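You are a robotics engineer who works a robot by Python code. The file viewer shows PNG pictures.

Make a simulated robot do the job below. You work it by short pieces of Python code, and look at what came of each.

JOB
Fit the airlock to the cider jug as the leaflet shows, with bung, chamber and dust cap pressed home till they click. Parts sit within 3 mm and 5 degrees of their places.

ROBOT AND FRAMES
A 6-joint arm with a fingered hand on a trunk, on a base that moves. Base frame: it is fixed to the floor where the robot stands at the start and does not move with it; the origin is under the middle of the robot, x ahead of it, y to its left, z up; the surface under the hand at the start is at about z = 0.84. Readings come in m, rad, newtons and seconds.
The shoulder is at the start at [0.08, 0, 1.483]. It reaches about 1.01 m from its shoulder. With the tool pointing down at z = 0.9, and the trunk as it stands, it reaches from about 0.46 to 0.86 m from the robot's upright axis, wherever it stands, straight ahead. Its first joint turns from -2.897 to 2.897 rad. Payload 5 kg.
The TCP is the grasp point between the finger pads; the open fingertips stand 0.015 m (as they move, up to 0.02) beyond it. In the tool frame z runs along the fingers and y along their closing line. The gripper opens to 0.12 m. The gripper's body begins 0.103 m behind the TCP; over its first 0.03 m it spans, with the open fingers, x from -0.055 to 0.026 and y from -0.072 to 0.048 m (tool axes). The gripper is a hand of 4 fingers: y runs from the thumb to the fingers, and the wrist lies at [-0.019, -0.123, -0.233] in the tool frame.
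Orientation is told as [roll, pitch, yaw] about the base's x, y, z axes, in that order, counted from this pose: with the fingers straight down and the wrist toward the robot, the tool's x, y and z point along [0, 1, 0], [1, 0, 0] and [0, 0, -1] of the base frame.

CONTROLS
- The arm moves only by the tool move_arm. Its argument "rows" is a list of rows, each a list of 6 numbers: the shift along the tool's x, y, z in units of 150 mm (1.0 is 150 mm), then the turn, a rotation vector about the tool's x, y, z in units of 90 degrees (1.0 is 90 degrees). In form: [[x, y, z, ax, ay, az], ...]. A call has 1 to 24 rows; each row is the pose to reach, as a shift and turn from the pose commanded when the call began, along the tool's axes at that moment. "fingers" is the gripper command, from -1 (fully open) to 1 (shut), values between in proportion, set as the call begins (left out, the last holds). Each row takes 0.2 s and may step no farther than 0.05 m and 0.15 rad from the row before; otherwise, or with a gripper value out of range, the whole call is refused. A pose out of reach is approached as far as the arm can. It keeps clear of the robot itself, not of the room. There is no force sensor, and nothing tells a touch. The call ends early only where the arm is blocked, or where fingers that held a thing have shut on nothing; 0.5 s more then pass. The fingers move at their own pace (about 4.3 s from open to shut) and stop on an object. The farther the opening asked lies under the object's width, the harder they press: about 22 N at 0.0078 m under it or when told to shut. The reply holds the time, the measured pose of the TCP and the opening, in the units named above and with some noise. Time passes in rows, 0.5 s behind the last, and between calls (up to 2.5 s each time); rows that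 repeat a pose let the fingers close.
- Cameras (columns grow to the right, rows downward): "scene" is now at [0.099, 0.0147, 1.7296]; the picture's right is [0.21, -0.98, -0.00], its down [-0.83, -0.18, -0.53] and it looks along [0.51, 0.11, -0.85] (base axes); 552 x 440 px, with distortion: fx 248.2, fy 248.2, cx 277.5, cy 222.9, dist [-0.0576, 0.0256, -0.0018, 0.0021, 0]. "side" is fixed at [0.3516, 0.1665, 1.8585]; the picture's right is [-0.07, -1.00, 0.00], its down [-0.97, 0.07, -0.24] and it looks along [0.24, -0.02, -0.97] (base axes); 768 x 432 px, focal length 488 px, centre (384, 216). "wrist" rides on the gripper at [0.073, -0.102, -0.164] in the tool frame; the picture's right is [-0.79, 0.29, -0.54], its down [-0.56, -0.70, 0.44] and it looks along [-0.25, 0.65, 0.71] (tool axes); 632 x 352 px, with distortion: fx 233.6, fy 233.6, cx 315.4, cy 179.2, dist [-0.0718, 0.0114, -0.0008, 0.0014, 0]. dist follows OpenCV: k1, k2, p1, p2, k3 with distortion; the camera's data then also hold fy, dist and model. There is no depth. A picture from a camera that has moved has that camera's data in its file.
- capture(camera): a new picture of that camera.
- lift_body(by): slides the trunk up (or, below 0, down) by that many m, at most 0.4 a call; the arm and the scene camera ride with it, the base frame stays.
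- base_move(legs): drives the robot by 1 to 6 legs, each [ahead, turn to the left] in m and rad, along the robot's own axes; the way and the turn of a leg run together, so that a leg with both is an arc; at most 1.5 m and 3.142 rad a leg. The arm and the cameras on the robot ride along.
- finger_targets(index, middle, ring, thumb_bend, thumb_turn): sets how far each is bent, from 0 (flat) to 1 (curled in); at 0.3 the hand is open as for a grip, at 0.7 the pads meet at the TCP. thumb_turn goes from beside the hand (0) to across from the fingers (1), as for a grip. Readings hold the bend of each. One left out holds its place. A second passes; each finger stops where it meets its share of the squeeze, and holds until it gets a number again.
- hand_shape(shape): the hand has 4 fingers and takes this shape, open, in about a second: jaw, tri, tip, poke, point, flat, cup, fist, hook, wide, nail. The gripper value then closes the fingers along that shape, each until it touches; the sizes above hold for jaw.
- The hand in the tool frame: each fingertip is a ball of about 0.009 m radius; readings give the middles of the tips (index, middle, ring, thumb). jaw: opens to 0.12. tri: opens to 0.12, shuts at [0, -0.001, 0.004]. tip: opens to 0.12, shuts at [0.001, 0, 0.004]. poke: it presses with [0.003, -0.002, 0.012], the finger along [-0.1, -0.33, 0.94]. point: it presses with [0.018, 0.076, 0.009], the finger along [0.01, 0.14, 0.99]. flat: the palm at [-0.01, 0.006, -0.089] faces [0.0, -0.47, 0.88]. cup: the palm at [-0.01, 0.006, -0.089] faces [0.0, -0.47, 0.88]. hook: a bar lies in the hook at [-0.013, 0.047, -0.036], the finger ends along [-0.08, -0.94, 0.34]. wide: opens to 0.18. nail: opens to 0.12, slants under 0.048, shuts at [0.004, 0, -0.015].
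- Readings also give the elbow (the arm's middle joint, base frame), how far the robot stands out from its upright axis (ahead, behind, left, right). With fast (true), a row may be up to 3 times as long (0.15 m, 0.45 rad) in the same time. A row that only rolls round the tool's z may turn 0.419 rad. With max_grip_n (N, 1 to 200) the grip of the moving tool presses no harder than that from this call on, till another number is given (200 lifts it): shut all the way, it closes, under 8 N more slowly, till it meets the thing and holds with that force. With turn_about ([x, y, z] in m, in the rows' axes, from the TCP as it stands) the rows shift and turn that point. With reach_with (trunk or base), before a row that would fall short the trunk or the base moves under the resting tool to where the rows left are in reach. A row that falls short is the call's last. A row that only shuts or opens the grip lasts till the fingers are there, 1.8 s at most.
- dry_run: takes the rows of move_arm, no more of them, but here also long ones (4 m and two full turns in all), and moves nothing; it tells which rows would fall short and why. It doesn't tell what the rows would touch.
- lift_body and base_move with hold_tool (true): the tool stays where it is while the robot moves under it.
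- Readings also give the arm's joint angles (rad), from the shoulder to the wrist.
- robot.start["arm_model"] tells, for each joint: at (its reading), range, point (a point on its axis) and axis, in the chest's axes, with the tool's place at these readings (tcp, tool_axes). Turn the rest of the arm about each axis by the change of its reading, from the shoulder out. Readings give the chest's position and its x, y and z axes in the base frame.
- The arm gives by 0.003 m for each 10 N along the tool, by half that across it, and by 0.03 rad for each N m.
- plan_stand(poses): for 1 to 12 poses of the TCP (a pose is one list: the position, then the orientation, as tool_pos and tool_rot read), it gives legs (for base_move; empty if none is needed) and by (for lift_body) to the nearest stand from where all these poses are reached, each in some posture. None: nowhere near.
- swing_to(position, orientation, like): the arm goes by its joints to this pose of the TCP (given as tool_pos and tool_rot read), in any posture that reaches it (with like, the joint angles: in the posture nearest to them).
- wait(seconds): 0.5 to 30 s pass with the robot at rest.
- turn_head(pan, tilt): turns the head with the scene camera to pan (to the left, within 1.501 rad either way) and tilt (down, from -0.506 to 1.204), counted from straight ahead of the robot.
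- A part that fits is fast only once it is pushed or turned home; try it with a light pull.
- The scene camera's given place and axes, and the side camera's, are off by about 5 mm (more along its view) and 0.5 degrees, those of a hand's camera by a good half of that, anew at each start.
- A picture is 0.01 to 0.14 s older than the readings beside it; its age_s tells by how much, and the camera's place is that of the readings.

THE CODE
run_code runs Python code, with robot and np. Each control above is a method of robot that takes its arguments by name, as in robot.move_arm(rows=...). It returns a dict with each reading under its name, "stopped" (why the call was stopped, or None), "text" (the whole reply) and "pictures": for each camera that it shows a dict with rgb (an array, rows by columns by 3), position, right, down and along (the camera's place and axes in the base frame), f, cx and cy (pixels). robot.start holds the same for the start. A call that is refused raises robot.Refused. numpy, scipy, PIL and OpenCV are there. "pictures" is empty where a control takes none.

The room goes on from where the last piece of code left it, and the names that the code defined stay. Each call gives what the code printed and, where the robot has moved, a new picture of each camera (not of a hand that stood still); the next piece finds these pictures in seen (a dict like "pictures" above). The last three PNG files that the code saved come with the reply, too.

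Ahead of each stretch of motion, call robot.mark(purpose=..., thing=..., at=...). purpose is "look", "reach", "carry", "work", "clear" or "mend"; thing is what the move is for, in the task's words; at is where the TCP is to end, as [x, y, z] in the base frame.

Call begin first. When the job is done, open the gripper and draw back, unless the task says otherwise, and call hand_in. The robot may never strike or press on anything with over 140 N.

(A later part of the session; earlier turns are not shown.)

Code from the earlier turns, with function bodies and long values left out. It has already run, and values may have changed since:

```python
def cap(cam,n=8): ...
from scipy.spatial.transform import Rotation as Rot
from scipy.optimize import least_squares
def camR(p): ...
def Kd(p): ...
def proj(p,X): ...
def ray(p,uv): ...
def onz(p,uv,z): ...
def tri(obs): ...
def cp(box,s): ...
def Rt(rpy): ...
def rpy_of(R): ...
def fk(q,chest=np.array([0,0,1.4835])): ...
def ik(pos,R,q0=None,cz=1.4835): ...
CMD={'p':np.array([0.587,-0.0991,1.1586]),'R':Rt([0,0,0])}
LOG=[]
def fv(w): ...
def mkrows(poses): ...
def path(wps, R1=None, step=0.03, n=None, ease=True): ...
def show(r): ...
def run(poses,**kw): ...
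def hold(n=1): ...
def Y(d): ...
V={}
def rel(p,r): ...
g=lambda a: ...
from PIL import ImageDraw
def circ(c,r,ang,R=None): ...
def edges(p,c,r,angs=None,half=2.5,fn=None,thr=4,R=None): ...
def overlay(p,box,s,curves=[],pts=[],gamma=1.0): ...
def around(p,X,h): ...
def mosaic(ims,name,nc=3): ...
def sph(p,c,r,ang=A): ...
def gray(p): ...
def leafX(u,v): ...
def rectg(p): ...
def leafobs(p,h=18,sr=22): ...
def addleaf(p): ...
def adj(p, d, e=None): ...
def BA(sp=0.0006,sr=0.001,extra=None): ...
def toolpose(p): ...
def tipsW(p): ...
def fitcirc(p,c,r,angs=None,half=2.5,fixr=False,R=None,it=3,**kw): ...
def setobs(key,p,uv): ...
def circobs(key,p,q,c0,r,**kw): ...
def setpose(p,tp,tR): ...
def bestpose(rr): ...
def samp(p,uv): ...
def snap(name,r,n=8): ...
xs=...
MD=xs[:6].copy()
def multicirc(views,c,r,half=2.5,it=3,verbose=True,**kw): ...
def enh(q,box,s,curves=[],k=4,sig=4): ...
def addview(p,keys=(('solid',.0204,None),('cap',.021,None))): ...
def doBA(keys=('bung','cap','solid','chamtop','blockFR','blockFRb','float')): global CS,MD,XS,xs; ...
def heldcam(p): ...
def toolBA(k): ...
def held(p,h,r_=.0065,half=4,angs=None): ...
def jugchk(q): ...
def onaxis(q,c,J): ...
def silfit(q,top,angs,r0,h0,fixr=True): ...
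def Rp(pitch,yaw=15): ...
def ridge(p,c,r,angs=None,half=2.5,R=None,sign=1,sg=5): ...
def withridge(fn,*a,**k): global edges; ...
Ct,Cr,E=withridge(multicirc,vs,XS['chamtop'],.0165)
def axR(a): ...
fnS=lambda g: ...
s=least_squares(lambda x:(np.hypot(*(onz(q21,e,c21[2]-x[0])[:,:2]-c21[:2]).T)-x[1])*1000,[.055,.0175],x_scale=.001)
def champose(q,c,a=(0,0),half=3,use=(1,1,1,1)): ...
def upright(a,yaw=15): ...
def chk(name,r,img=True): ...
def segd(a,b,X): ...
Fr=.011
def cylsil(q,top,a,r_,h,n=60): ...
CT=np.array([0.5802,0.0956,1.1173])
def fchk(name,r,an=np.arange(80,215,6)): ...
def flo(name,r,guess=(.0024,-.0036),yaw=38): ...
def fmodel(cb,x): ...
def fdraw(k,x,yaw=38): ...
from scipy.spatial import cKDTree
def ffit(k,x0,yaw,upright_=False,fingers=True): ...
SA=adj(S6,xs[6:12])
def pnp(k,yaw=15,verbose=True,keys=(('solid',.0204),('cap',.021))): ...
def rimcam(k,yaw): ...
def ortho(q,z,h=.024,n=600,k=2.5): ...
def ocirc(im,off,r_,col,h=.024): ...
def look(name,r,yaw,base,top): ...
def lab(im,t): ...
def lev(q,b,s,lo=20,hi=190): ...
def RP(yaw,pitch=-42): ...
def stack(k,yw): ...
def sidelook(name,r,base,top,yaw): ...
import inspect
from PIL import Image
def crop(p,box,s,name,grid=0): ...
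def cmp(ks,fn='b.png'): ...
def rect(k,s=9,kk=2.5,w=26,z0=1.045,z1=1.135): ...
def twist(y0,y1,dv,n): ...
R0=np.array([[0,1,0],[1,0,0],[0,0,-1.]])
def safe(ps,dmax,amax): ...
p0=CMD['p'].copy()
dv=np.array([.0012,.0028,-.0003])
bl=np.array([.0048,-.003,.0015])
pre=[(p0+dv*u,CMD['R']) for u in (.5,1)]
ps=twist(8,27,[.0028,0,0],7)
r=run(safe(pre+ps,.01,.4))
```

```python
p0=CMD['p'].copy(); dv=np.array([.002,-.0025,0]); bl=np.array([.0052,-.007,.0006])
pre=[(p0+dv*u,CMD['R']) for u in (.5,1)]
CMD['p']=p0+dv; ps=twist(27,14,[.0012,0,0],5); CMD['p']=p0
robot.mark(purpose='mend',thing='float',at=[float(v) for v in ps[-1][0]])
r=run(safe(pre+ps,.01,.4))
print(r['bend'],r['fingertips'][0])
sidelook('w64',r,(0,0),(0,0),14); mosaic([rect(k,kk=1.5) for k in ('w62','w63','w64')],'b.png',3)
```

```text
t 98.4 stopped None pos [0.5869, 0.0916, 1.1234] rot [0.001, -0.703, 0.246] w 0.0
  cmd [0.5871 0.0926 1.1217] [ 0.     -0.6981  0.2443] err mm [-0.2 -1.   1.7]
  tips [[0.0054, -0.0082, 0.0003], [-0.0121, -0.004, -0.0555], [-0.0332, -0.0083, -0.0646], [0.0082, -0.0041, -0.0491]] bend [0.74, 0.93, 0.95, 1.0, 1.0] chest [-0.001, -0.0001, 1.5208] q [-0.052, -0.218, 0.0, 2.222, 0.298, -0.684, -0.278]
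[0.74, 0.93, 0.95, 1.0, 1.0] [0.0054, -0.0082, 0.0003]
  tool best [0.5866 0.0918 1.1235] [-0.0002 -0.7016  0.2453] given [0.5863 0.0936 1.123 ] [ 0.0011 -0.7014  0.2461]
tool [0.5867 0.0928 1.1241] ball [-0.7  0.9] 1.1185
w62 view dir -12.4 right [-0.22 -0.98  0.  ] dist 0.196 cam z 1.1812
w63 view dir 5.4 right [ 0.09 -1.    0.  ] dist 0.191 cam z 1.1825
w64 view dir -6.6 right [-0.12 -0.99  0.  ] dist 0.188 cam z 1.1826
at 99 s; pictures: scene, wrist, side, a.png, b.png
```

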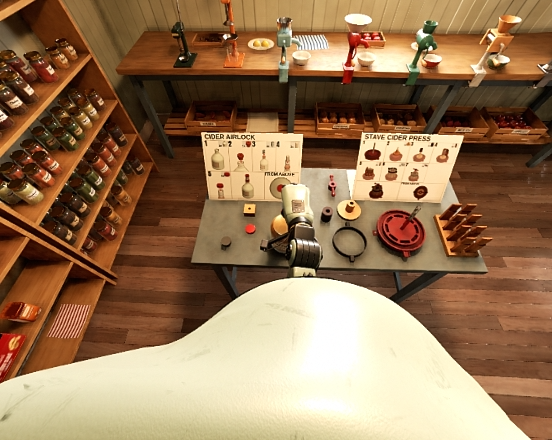

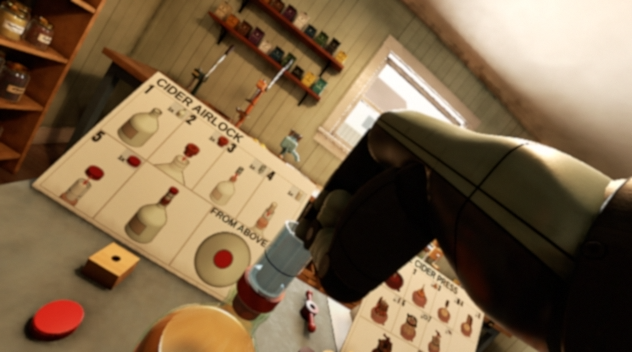

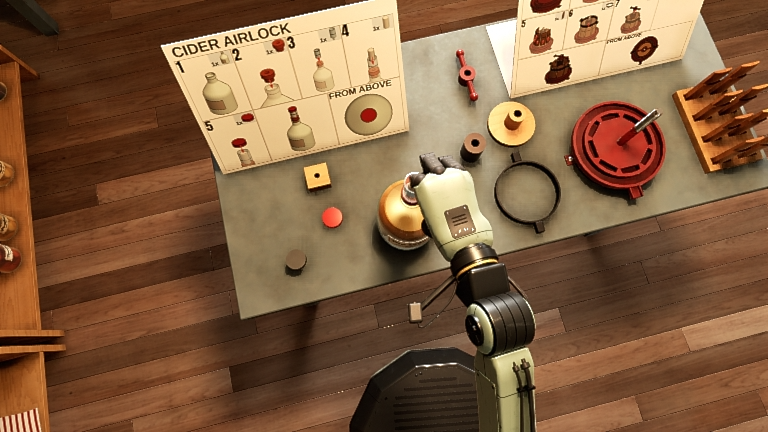

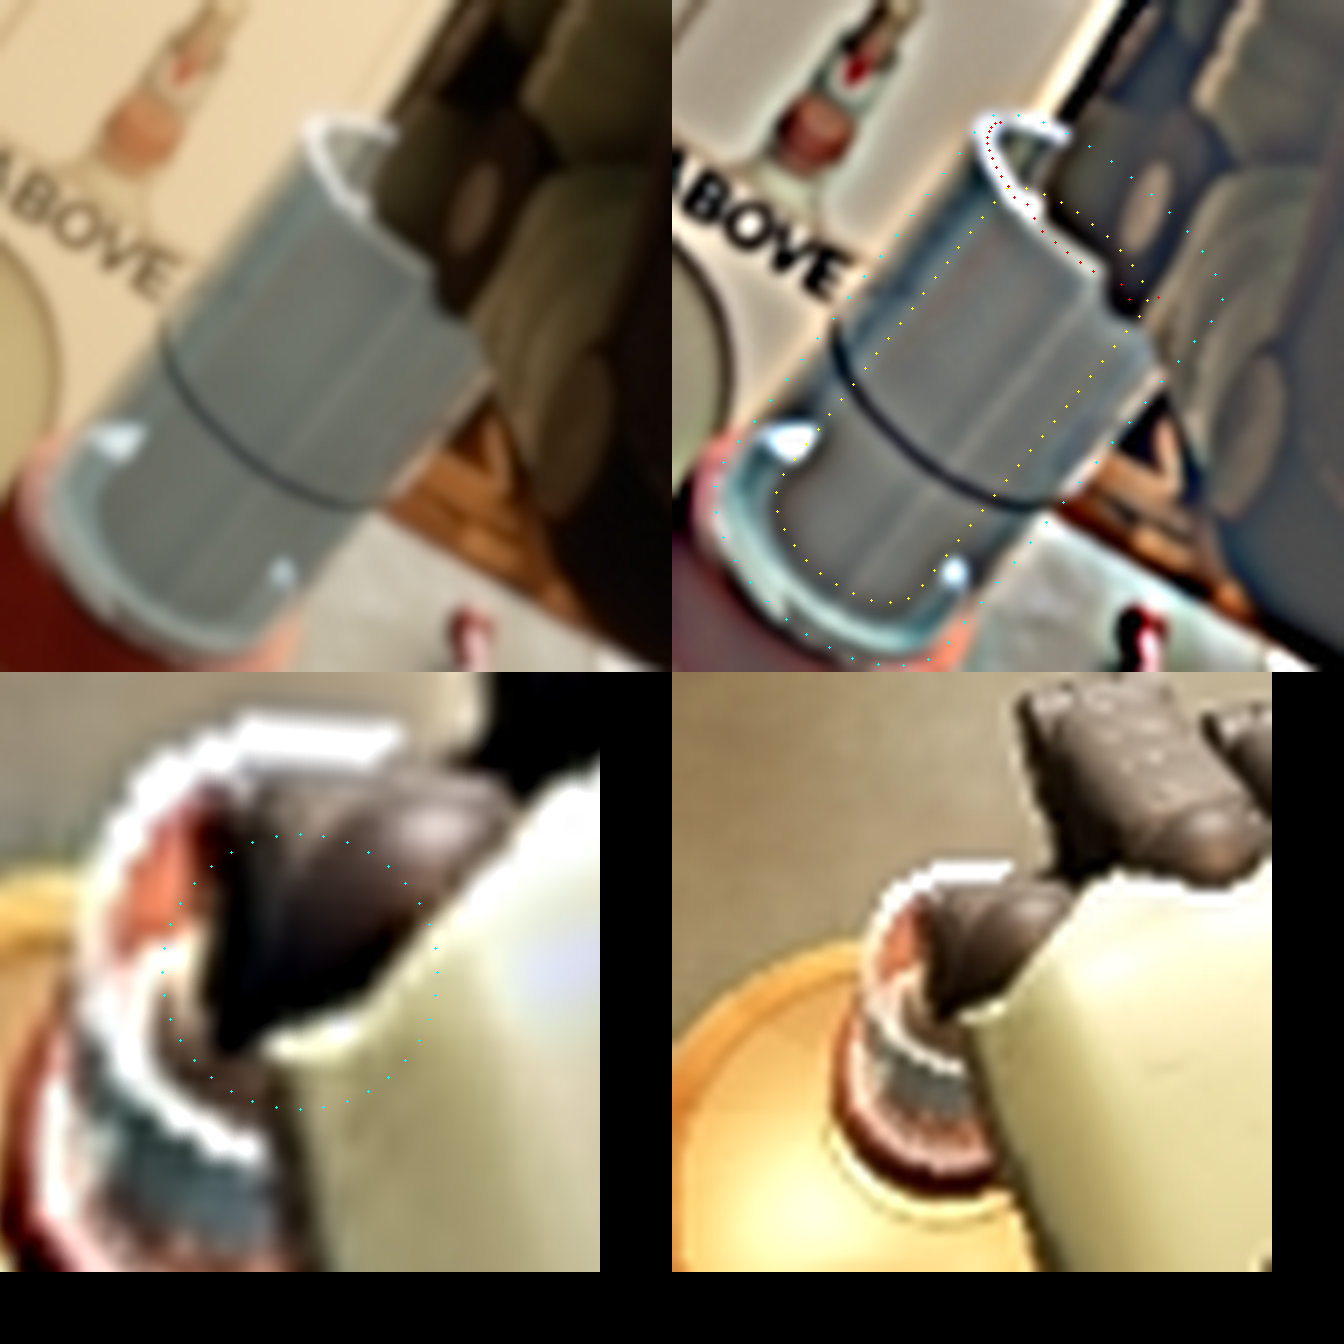

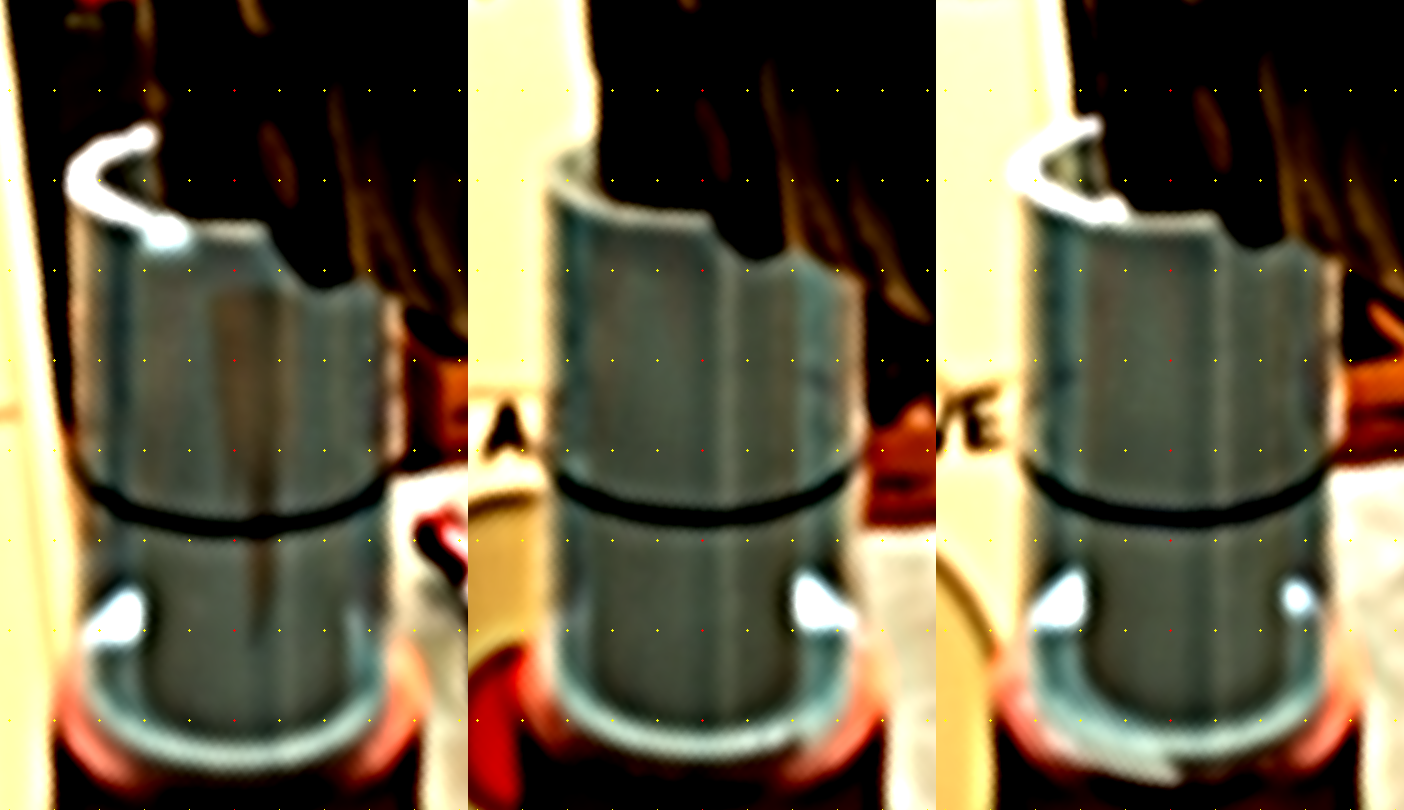

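```python
p0=CMD['p'].copy()
robot.mark(purpose='clear',thing='float',at=[float(v) for v in p0+[-.004,0,.024]])
r=run([(p0+np.array(d_),CMD['R']) for d_ in ([0,0,.0015],[0,0,.004],[-.001,0,.009],[-.003,0,.017],[-.004,0,.024])])
print(r['bend'],r['fingertips'][0])
sidelook('w65',r,(0,0),(0,0),14); mosaic([rect(k,kk=1.5) for k in ('w55','w64','w65')],'b.png',3)
```

```text
t 100.1 stopped None pos [0.5826, 0.0923, 1.1445] rot [0.002, -0.698, 0.245] w 0.0
  cmd [0.5831 0.0926 1.1457] [ 0.     -0.6981  0.2443] err mm [-0.5 -0.3 -1.2]
  tips [[0.0038, -0.0001, 0.0044], [-0.0121, -0.004, -0.0555], [-0.0332, -0.0083, -0.0646], [0.0082, -0.0041, -0.0491]] bend [0.71, 0.93, 0.95, 1.0, 1.0] chest [-0.0008, -0.0001, 1.5208] q [-0.052, -0.208, 0.0, 2.283, 0.274, -0.754, -0.246]
[0.71, 0.93, 0.95, 1.0, 1.0] [0.0038, -0.0001, 0.0044]
  tool best [0.5822 0.092  1.145 ] [ 0.0007 -0.6981  0.2444] given [0.5824 0.093  1.1437] [-0.0022 -0.6984  0.246 ]
tool [0.5823 0.0919 1.1458] ball [3.8 0.7] 1.1424
w55 view dir -11.7 right [-0.2  -0.98  0.  ] dist 0.2 cam z 1.1971
w64 view dir -6.6 right [-0.12 -0.99  0.  ] dist 0.188 cam z 1.1826
w65 view dir -6.6 right [-0.11 -0.99  0.  ] dist 0.192 cam z 1.2047
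at 100 s; pictures: scene, wrist, side, a.png, b.png
```

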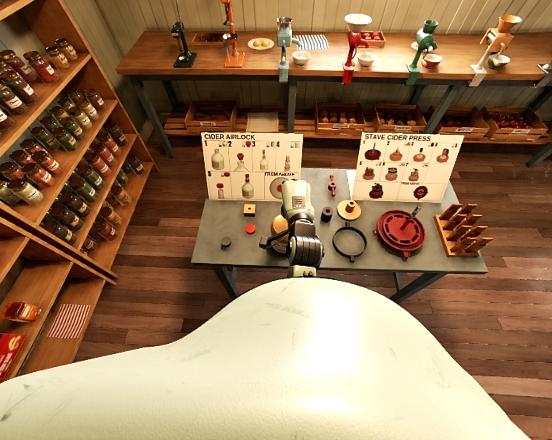

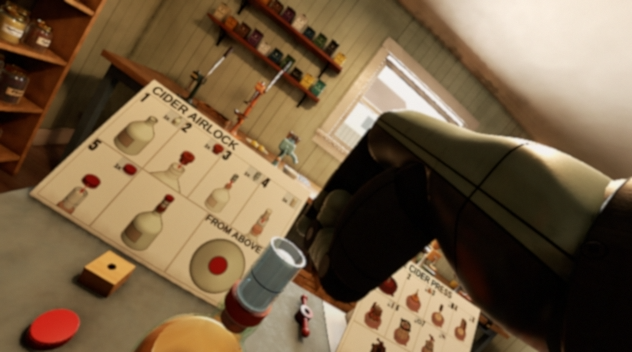

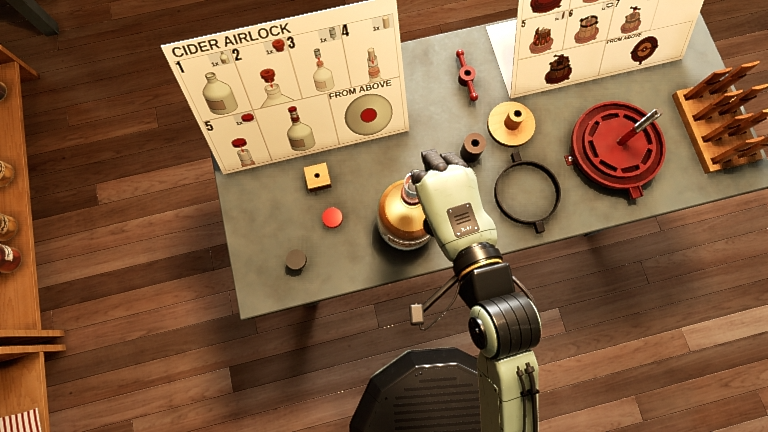

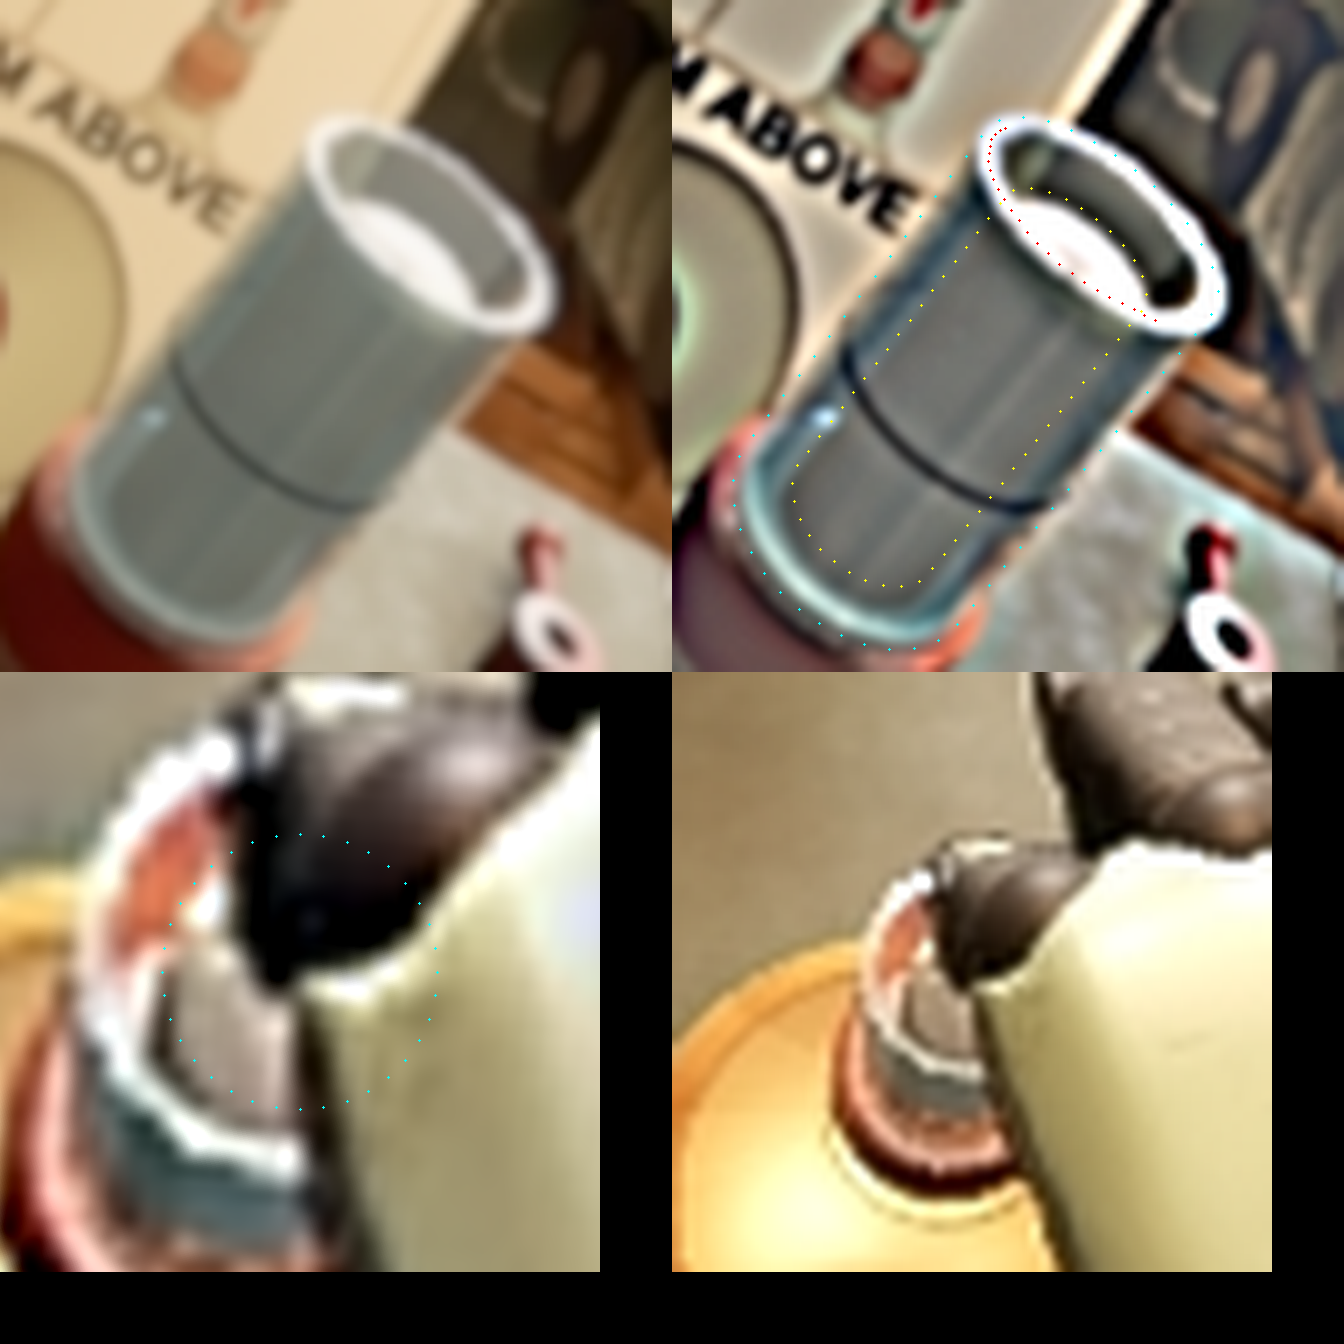

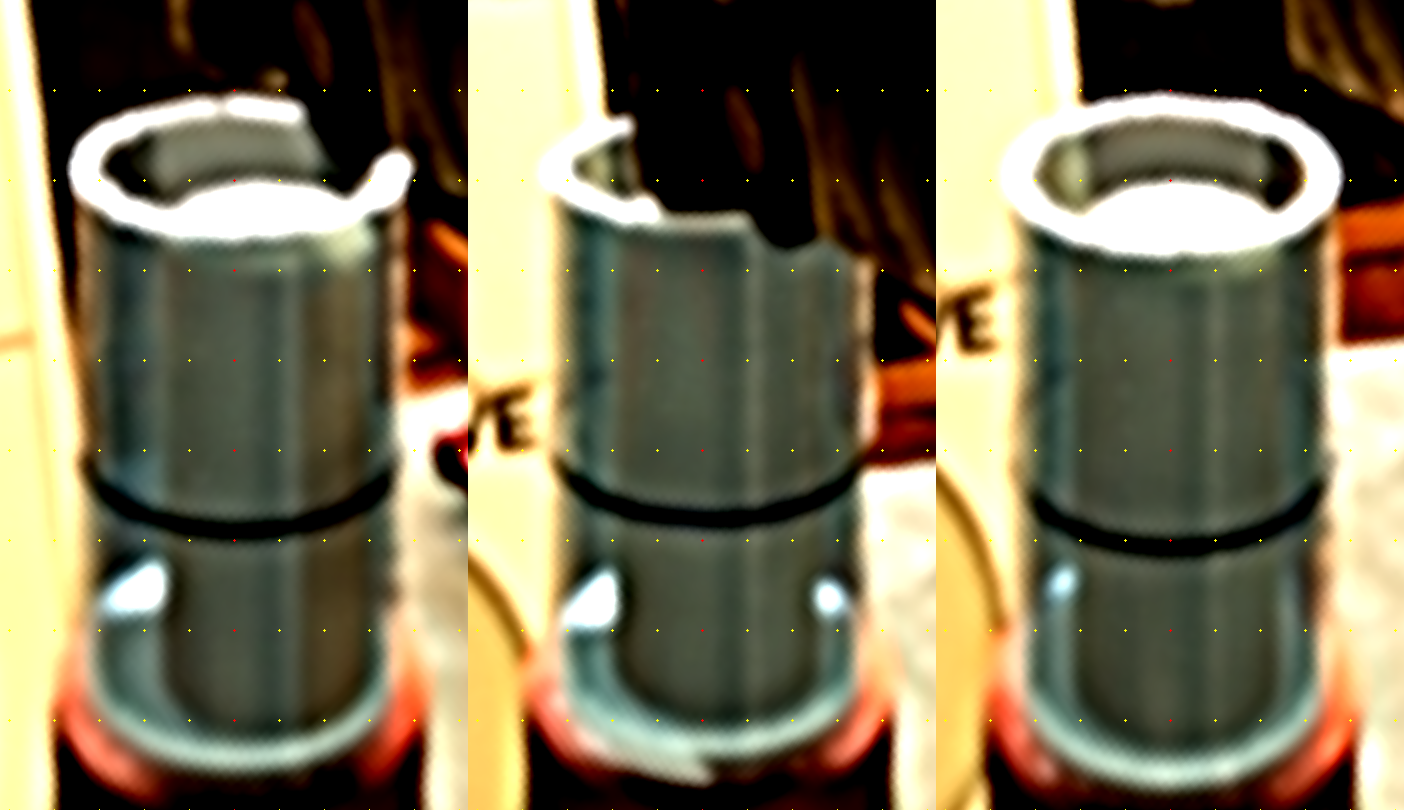

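```python
from scipy.ndimage import map_coordinates
def prof(k,z,c,lat,ds):
    q=V[k]['q2']; d=CT-q['position']; dh=np.r_[d[:2],0]; dh/=np.linalg.norm(dh); rt=np.array([dh[1],-dh[0],0])
    out=0
    for l in (-.002,-.001,0,.001,.002):
        X=np.r_[CT[:2],z]+(lat+l)*rt+ds[:,None]*dh; uv=proj(q,X)-.5
        out=out+map_coordinates(q['f32'].mean(-1),[uv[:,1],uv[:,0]],order=3)/5
    return out
for k,yw in (('w55',8),('w65',14)):
    q=adj(V[k],MD); an=np.arange(0,360,6) if k=='w65' else np.r_[np.arange(-20,130,6),np.arange(230,260,6)]
    if k=='w65': an=np.r_[np.arange(-130,120,6)]
    for it in range(3):
        e=ridge(q,CT,Cr,an,3 if it==0 else 2); cv=proj(q,circ(CT,Cr,np.radians(np.arange(0,360,.25)))); tr=cKDTree(cv)
        sh=least_squares(lambda x:tr.query(e-x)[0],[.01,.01],loss='cauchy',f_scale=.3,jac='3-point').x
        dist=(CT-q['position'])@q['along']; q=adj(q,np.r_[-sh*dist/q['f'],0,0,0,0])
    V[k]['q2']=q; print(k,np.median(tr.query(e)[0]))
ims=[]
for k,g in (('w55',(-3.4,-2.2)),('w65',(-2.3,0))):
    q=V[k]['q2']
    c,rr,e,m=fitcirc(q,np.r_[CT[:2]+np.array(g)/1000,1.1110],.011,angs=np.arange(-70,60,5),fixr=True,half=2,fn=lambda g:g.sum(-1),thr=.3)
    c2,rr,e2,m2=fitcirc(q,np.r_[CT[:2]+np.array(g)/1000,1.0635],.011,angs=np.arange(85,265,6),fixr=True,half=1.5,fn=lambda g:g.sum(-1),thr=.3)
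    print(k,'top',(c-CT)[:2]*1000,m,'foot',(c2-CT)[:2]*1000,m2)
    ims+= [ocirc(ocirc(ortho(q,1.111,k=1),(c-CT)[:2],Fr,'cyan'),(0,0),Fr,'yellow'),ocirc(ocirc(ortho(q,1.0635,k=4),(c2-CT)[:2],Fr,'cyan'),(0,0),Cr,'yellow')]
mosaic(ims,'a.png',2)
s=cap('side',24); SA=adj(s,xs[6:12])
mosaic([ocirc(ocirc(ortho(V['w55']['side'],1.111,k=1),(-.0034,-.0022),Fr,'cyan'),(0,0),.0001,'yellow'),ocirc(ortho(SA,1.111,k=1),(-.0023,0),Fr,'cyan'),ocirc(ortho(SA,CT[2],k=1),(0,0),Cr,'red'),ortho(SA,1.111,k=1)],'b.png',2)
```

```text
w55 0.10000000000000217
w65 0.10000000000000636
w55 top [-13.4439   0.736 ] 0.9189271486205586 foot [-4.5613 -2.2442] 0.23182593867143197
Traceback (most recent call last):
  File "code97", line 20, in <module>
    c,rr,e,m=fitcirc(q,np.r_[CT[:2]+np.array(g)/1000,1.1110],.011,angs=np.arange(-70,60,5),fixr=True,half=2,fn=lambda g:g.sum(-1),thr=.3)
             ~~~~~~~^^^^^^^^^^^^^^^^^^^^^^^^^^^^^^^^^^^^^^^^^^^^^^^^^^^^^^^^^^^^^^^^^^^^^^^^^^^^^^^^^^^^^^^^^^^^^^^^^^^^^^^^^^^^^^^^^^^^^
  File "code14", line 17, in fitcirc
    e=edges(p,c,r,angs,half if i==0 else min(half,2.),R=R,**kw); X=onz(p,e,c[2])
                                                                   ~~~^^^^^^^^^^
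  File "code3", line 20, in onz
    v=ray(p,uv); t=(z-p['position'][2])/v[...,2]; return p['position']+v*np.expand_dims(t,-1)
  File "code3", line 16, in ray
    n=cv2.undistortPointsIter(uv,K,d,None,None,(3,50,1e-9)).reshape(-1,2)
      ~~~~~~~~~~~~~~~~~~~~~~~^^^^^^^^^^^^^^^^^^^^^^^^^^^^^^
cv2.error: OpenCV(4.12.0) /io/opencv/modules/calib3d/src/undistort.dispatch.cpp:347: error: (-215:Assertion failed) CV_IS_MAT(_src) && CV_IS_MAT(_dst) && (_src->rows == 1 || _src->cols == 1) && (_dst->rows == 1 || _dst->cols == 1) && _src->cols + _src->rows - 1 == _dst->rows + _dst->cols - 1 && (CV_MAT_TYPE(_src->type) == CV_32FC2 || CV_MAT_TYPE(_src->type) == CV_64FC2) && (CV_MAT_TYPE(_dst->type) == CV_32FC2 || CV_MAT_TYPE(_dst->type) == CV_64FC2) in function 'cvUndistortPointsInternal'
at 100 s; pictures: none, as the robot has not moved
```

```python
ds=np.arange(-.024,.024,.0002)
im=Image.new('RGB',(1200,800),'white'); dr=ImageDraw.Draw(im)
for x_ in range(-24,25,2):
    dr.line([((x_+24)*25,0),((x_+24)*25,800)],fill=(220,220,220)); dr.text(((x_+24)*25,2),str(x_),fill='black')
for k,lat,col in (('w55',.0031,'red'),('w65',.0003,'blue')):
    t_=prof(k,1.111,None,lat,ds); f_=prof(k,1.0635,None,lat,ds)
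    dr.line([((d_*1000+24)*25,400-(v-100)*2.5) for d_,v in zip(ds,t_)],fill=col,width=2)
    dr.line([((d_*1000+24)*25,790-(v-85)*7) for d_,v in zip(ds,f_)],fill=col,width=2)
im.save('c.png')
ims=[]
for k,g in (('w55',(-3.4,-2.2)),('w65',(-2.3,0))):
    q=V[k]['q2']; g=np.array(g)/1000
    ims+= [ocirc(ortho(q,1.111,k=1),g,Fr,'cyan'),ocirc(ocirc(ortho(q,1.0635,k=4),g,Fr,'cyan'),(0,0),Cr,'yellow')]
mosaic(ims,'a.png',2)
s=cap('side',24); SA=adj(s,xs[6:12])
mosaic([ocirc(ortho(V['w55']['side'],1.111,k=1),(-.0034,-.0022),Fr,'cyan'),ocirc(ortho(SA,1.111,k=1),(-.0023,0),Fr,'cyan'),ocirc(ortho(SA,CT[2],k=1),(0,0),Cr,'red'),ortho(SA,1.111,k=1)],'b.png',2)
```

```text
at 100 s; pictures: c.png, a.png, b.png
```

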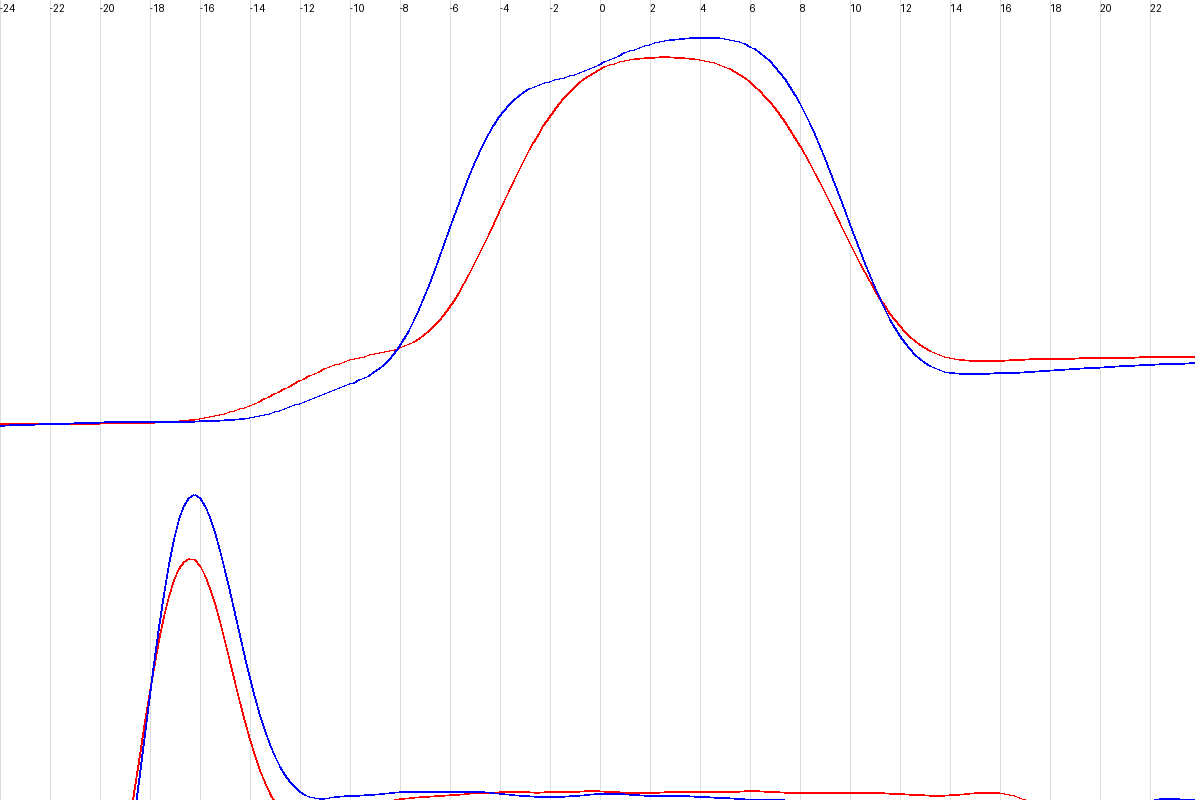

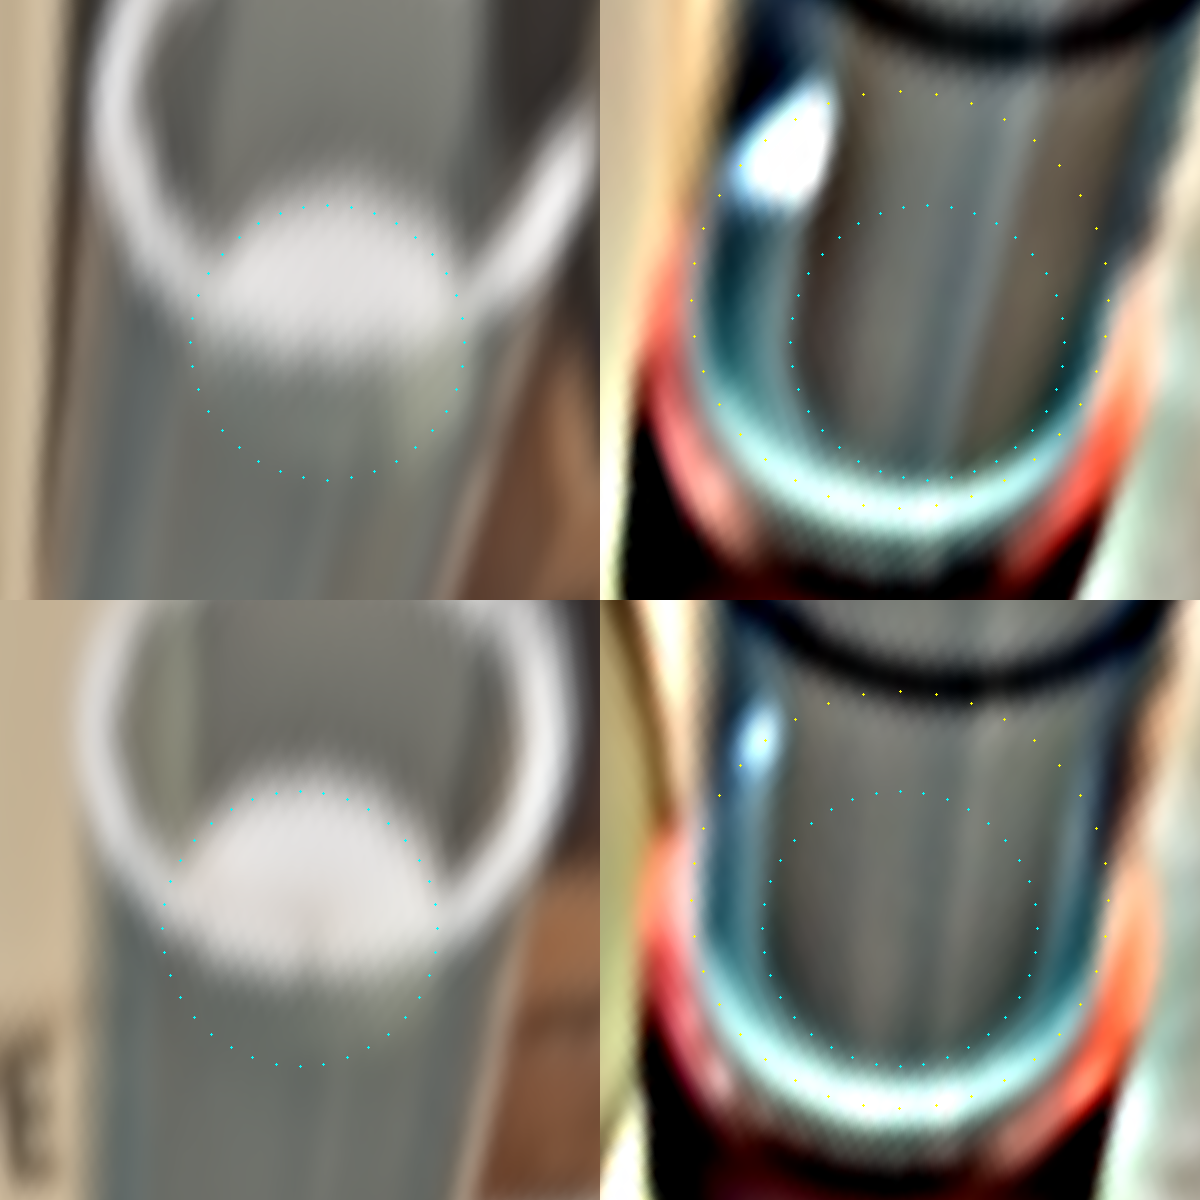

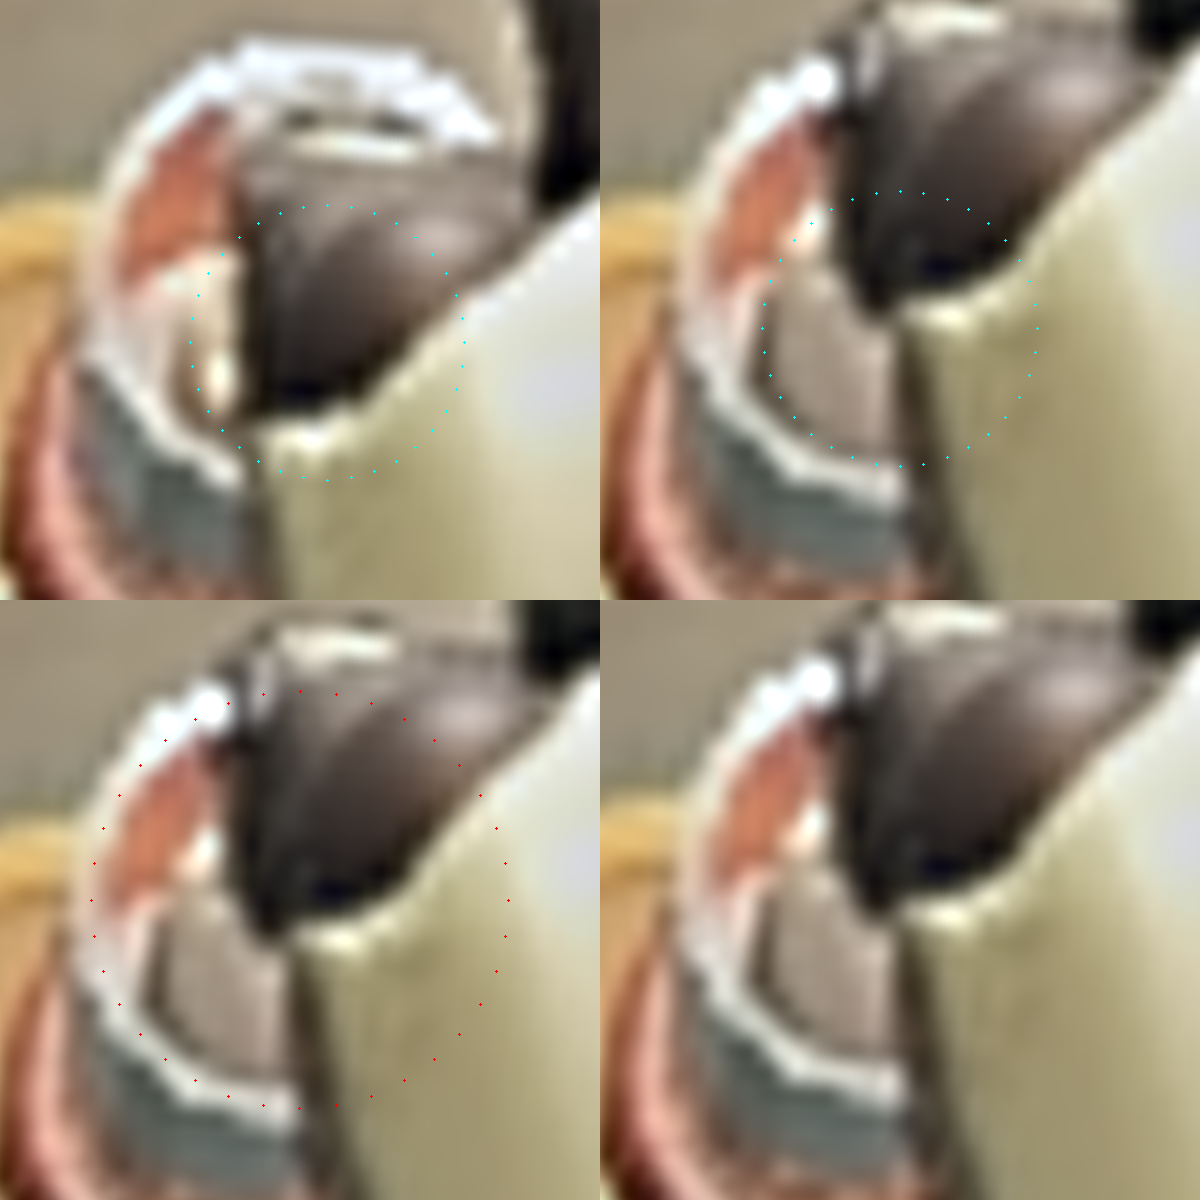

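```python
bl=np.array([.0038,0,.0038]); Rn=RP(27,-40)
tg=np.r_[CT[:2]+[-.0015+.0008,.0003],0]-Rn@bl; tg[2]=1.1218
robot.mark(purpose='mend',thing='float',at=[float(v) for v in tg])
r=run(safe(path([tg+[0,0,.008]],Rn,n=4)+[(tg+[0,0,d_],Rn) for d_ in (.004,.0015,0)],.03,.3))
print(r['bend'],r['fingertips'][0])
sidelook('w66',r,(-2.5,0),(-2.5,0),27); mosaic([rect(k,kk=1.5) for k in ('w63','w64','w66')],'b.png',3)
```

```text
t 101.8 stopped None pos [0.5793, 0.0913, 1.1221] rot [-0.006, -0.7, 0.469] w 0.0
  cmd [0.579  0.0914 1.1218] [ 0.     -0.6981  0.4712] err mm [ 0.3 -0.1  0.3]
  tips [[0.0038, -0.0001, 0.0044], [-0.0121, -0.004, -0.0555], [-0.0332, -0.0083, -0.0646], [0.0082, -0.0041, -0.0491]] bend [0.71, 0.93, 0.95, 1.0, 1.0] chest [-0.0008, -0.0002, 1.5209] q [0.122, -0.176, 0.0, 2.178, 0.784, -0.869, -0.723]
[0.71, 0.93, 0.95, 1.0, 1.0] [0.0038, -0.0001, 0.0044]
  tool best [0.5793 0.0912 1.1218] [-0.0063 -0.7009  0.4692] given [0.5805 0.0931 1.1207] [-0.0066 -0.7031  0.4721]
tool [0.5792 0.092  1.1225] ball [-0.2  1. ] 1.119
w63 view dir 5.4 right [ 0.09 -1.    0.  ] dist 0.191 cam z 1.1825
w64 view dir -6.6 right [-0.12 -0.99  0.  ] dist 0.188 cam z 1.1826
w66 view dir 6.3 right [ 0.11 -0.99  0.  ] dist 0.196 cam z 1.1807
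at 102 s; pictures: scene, wrist, side, a.png, b.png
```

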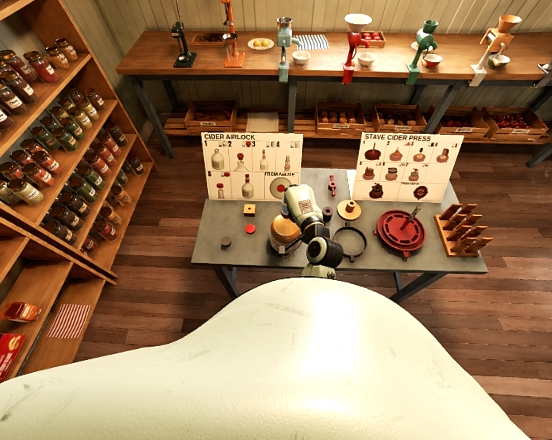

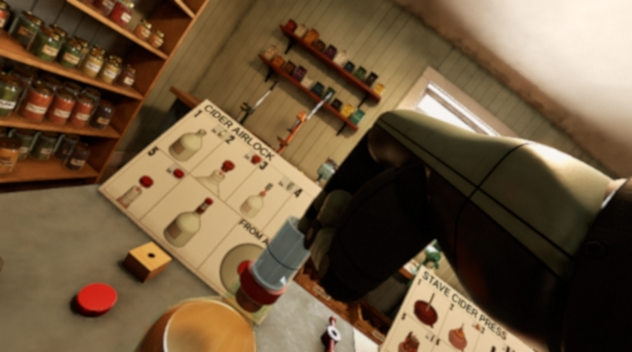

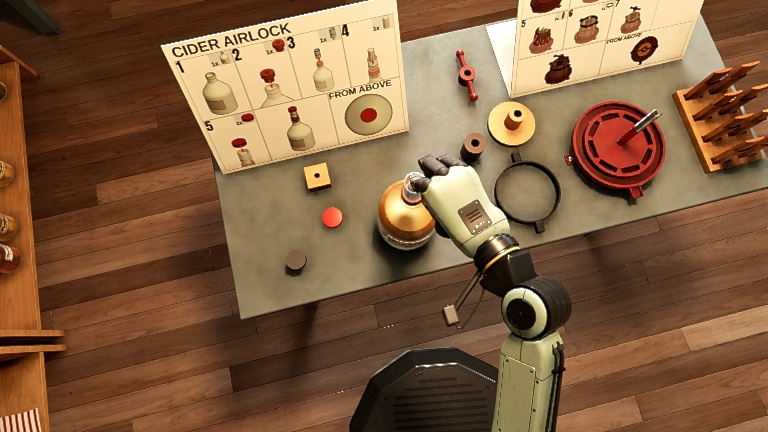

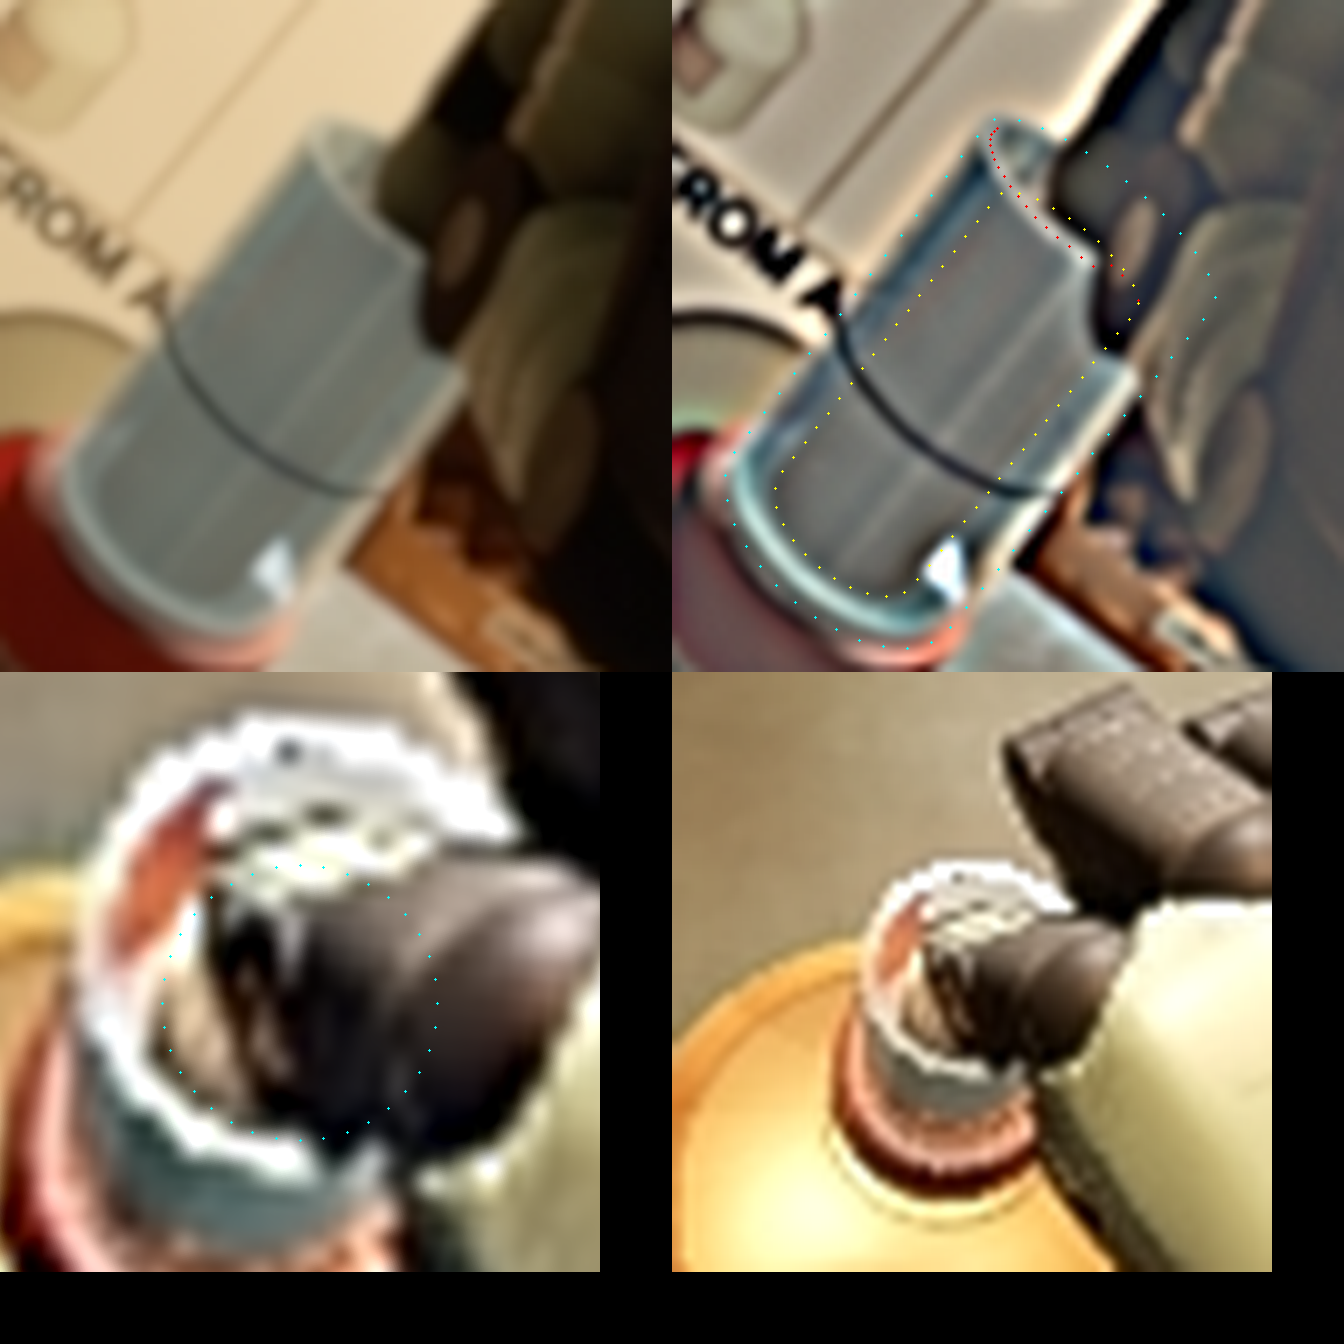

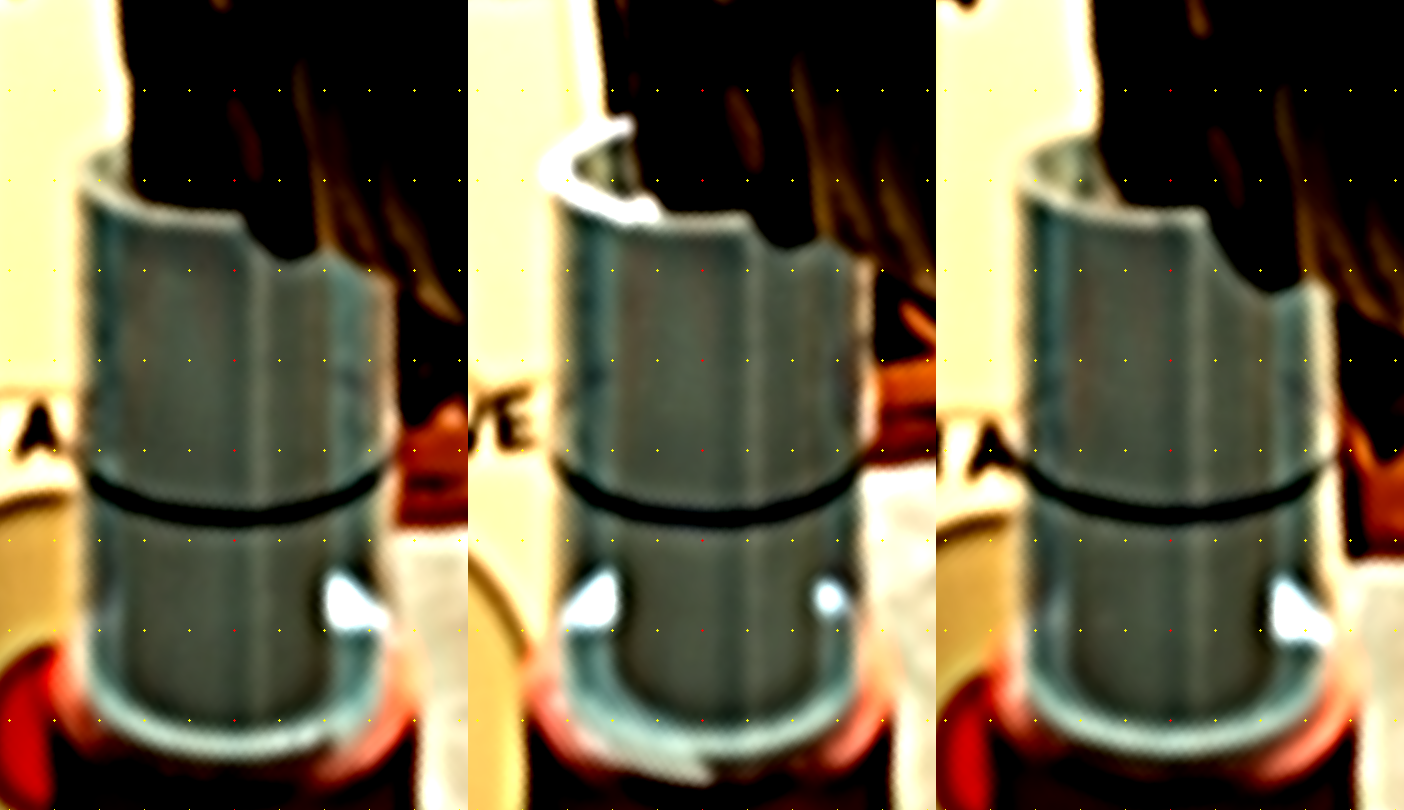

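```python
p0=CMD['p'].copy(); dv=np.array([.001,-.003,-.0002]); bl=np.array([.0038,0,.004])
pre=[(p0+dv*u,CMD['R']) for u in (.5,1)]
CMD['p']=p0+dv; ps=twist(27,6,[.002,0,0],7); CMD['p']=p0
robot.mark(purpose='mend',thing='float',at=[float(v) for v in ps[-1][0]])
r=run(safe(pre+ps,.01,.4))
print(r['bend'],r['fingertips'][0])
sidelook('w67',r,(0,0),(0,0),6); mosaic([rect(k,kk=1.5) for k in ('w59','w64','w67')],'b.png',3)
```

```text
t 104.0 stopped None pos [0.5783, 0.0885, 1.1218] rot [0.001, -0.694, 0.105] w 0.0
  cmd [0.5805 0.0889 1.1216] [-0.     -0.6981  0.1047] err mm [-2.2 -0.4  0.2]
  tips [[0.0041, 0.0024, 0.004], [-0.0121, -0.004, -0.0555], [-0.0332, -0.0083, -0.0646], [0.0082, -0.0041, -0.0491]] bend [0.7, 0.93, 0.95, 1.0, 1.0] chest [-0.001, -0.0001, 1.5208] q [-0.166, -0.25, 0.0, 2.244, -0.096, -0.656, 0.089]
[0.7, 0.93, 0.95, 1.0, 1.0] [0.0041, 0.0024, 0.004]
  tool best [0.5787 0.0885 1.1214] [-0.0001 -0.6945  0.1059] given [0.5812 0.0891 1.121 ] [-0.0024 -0.6968  0.11  ]
tool [0.5788 0.0887 1.1217] ball [ 2.5 -2.4] 1.1202
w59 view dir -10.7 right [-0.19 -0.98  0.  ] dist 0.195 cam z 1.1815
w64 view dir -6.6 right [-0.12 -0.99  0.  ] dist 0.188 cam z 1.1826
w67 view dir -13.4 right [-0.23 -0.97  0.  ] dist 0.194 cam z 1.1817
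at 104 s; pictures: scene, wrist, side, a.png, b.png
```

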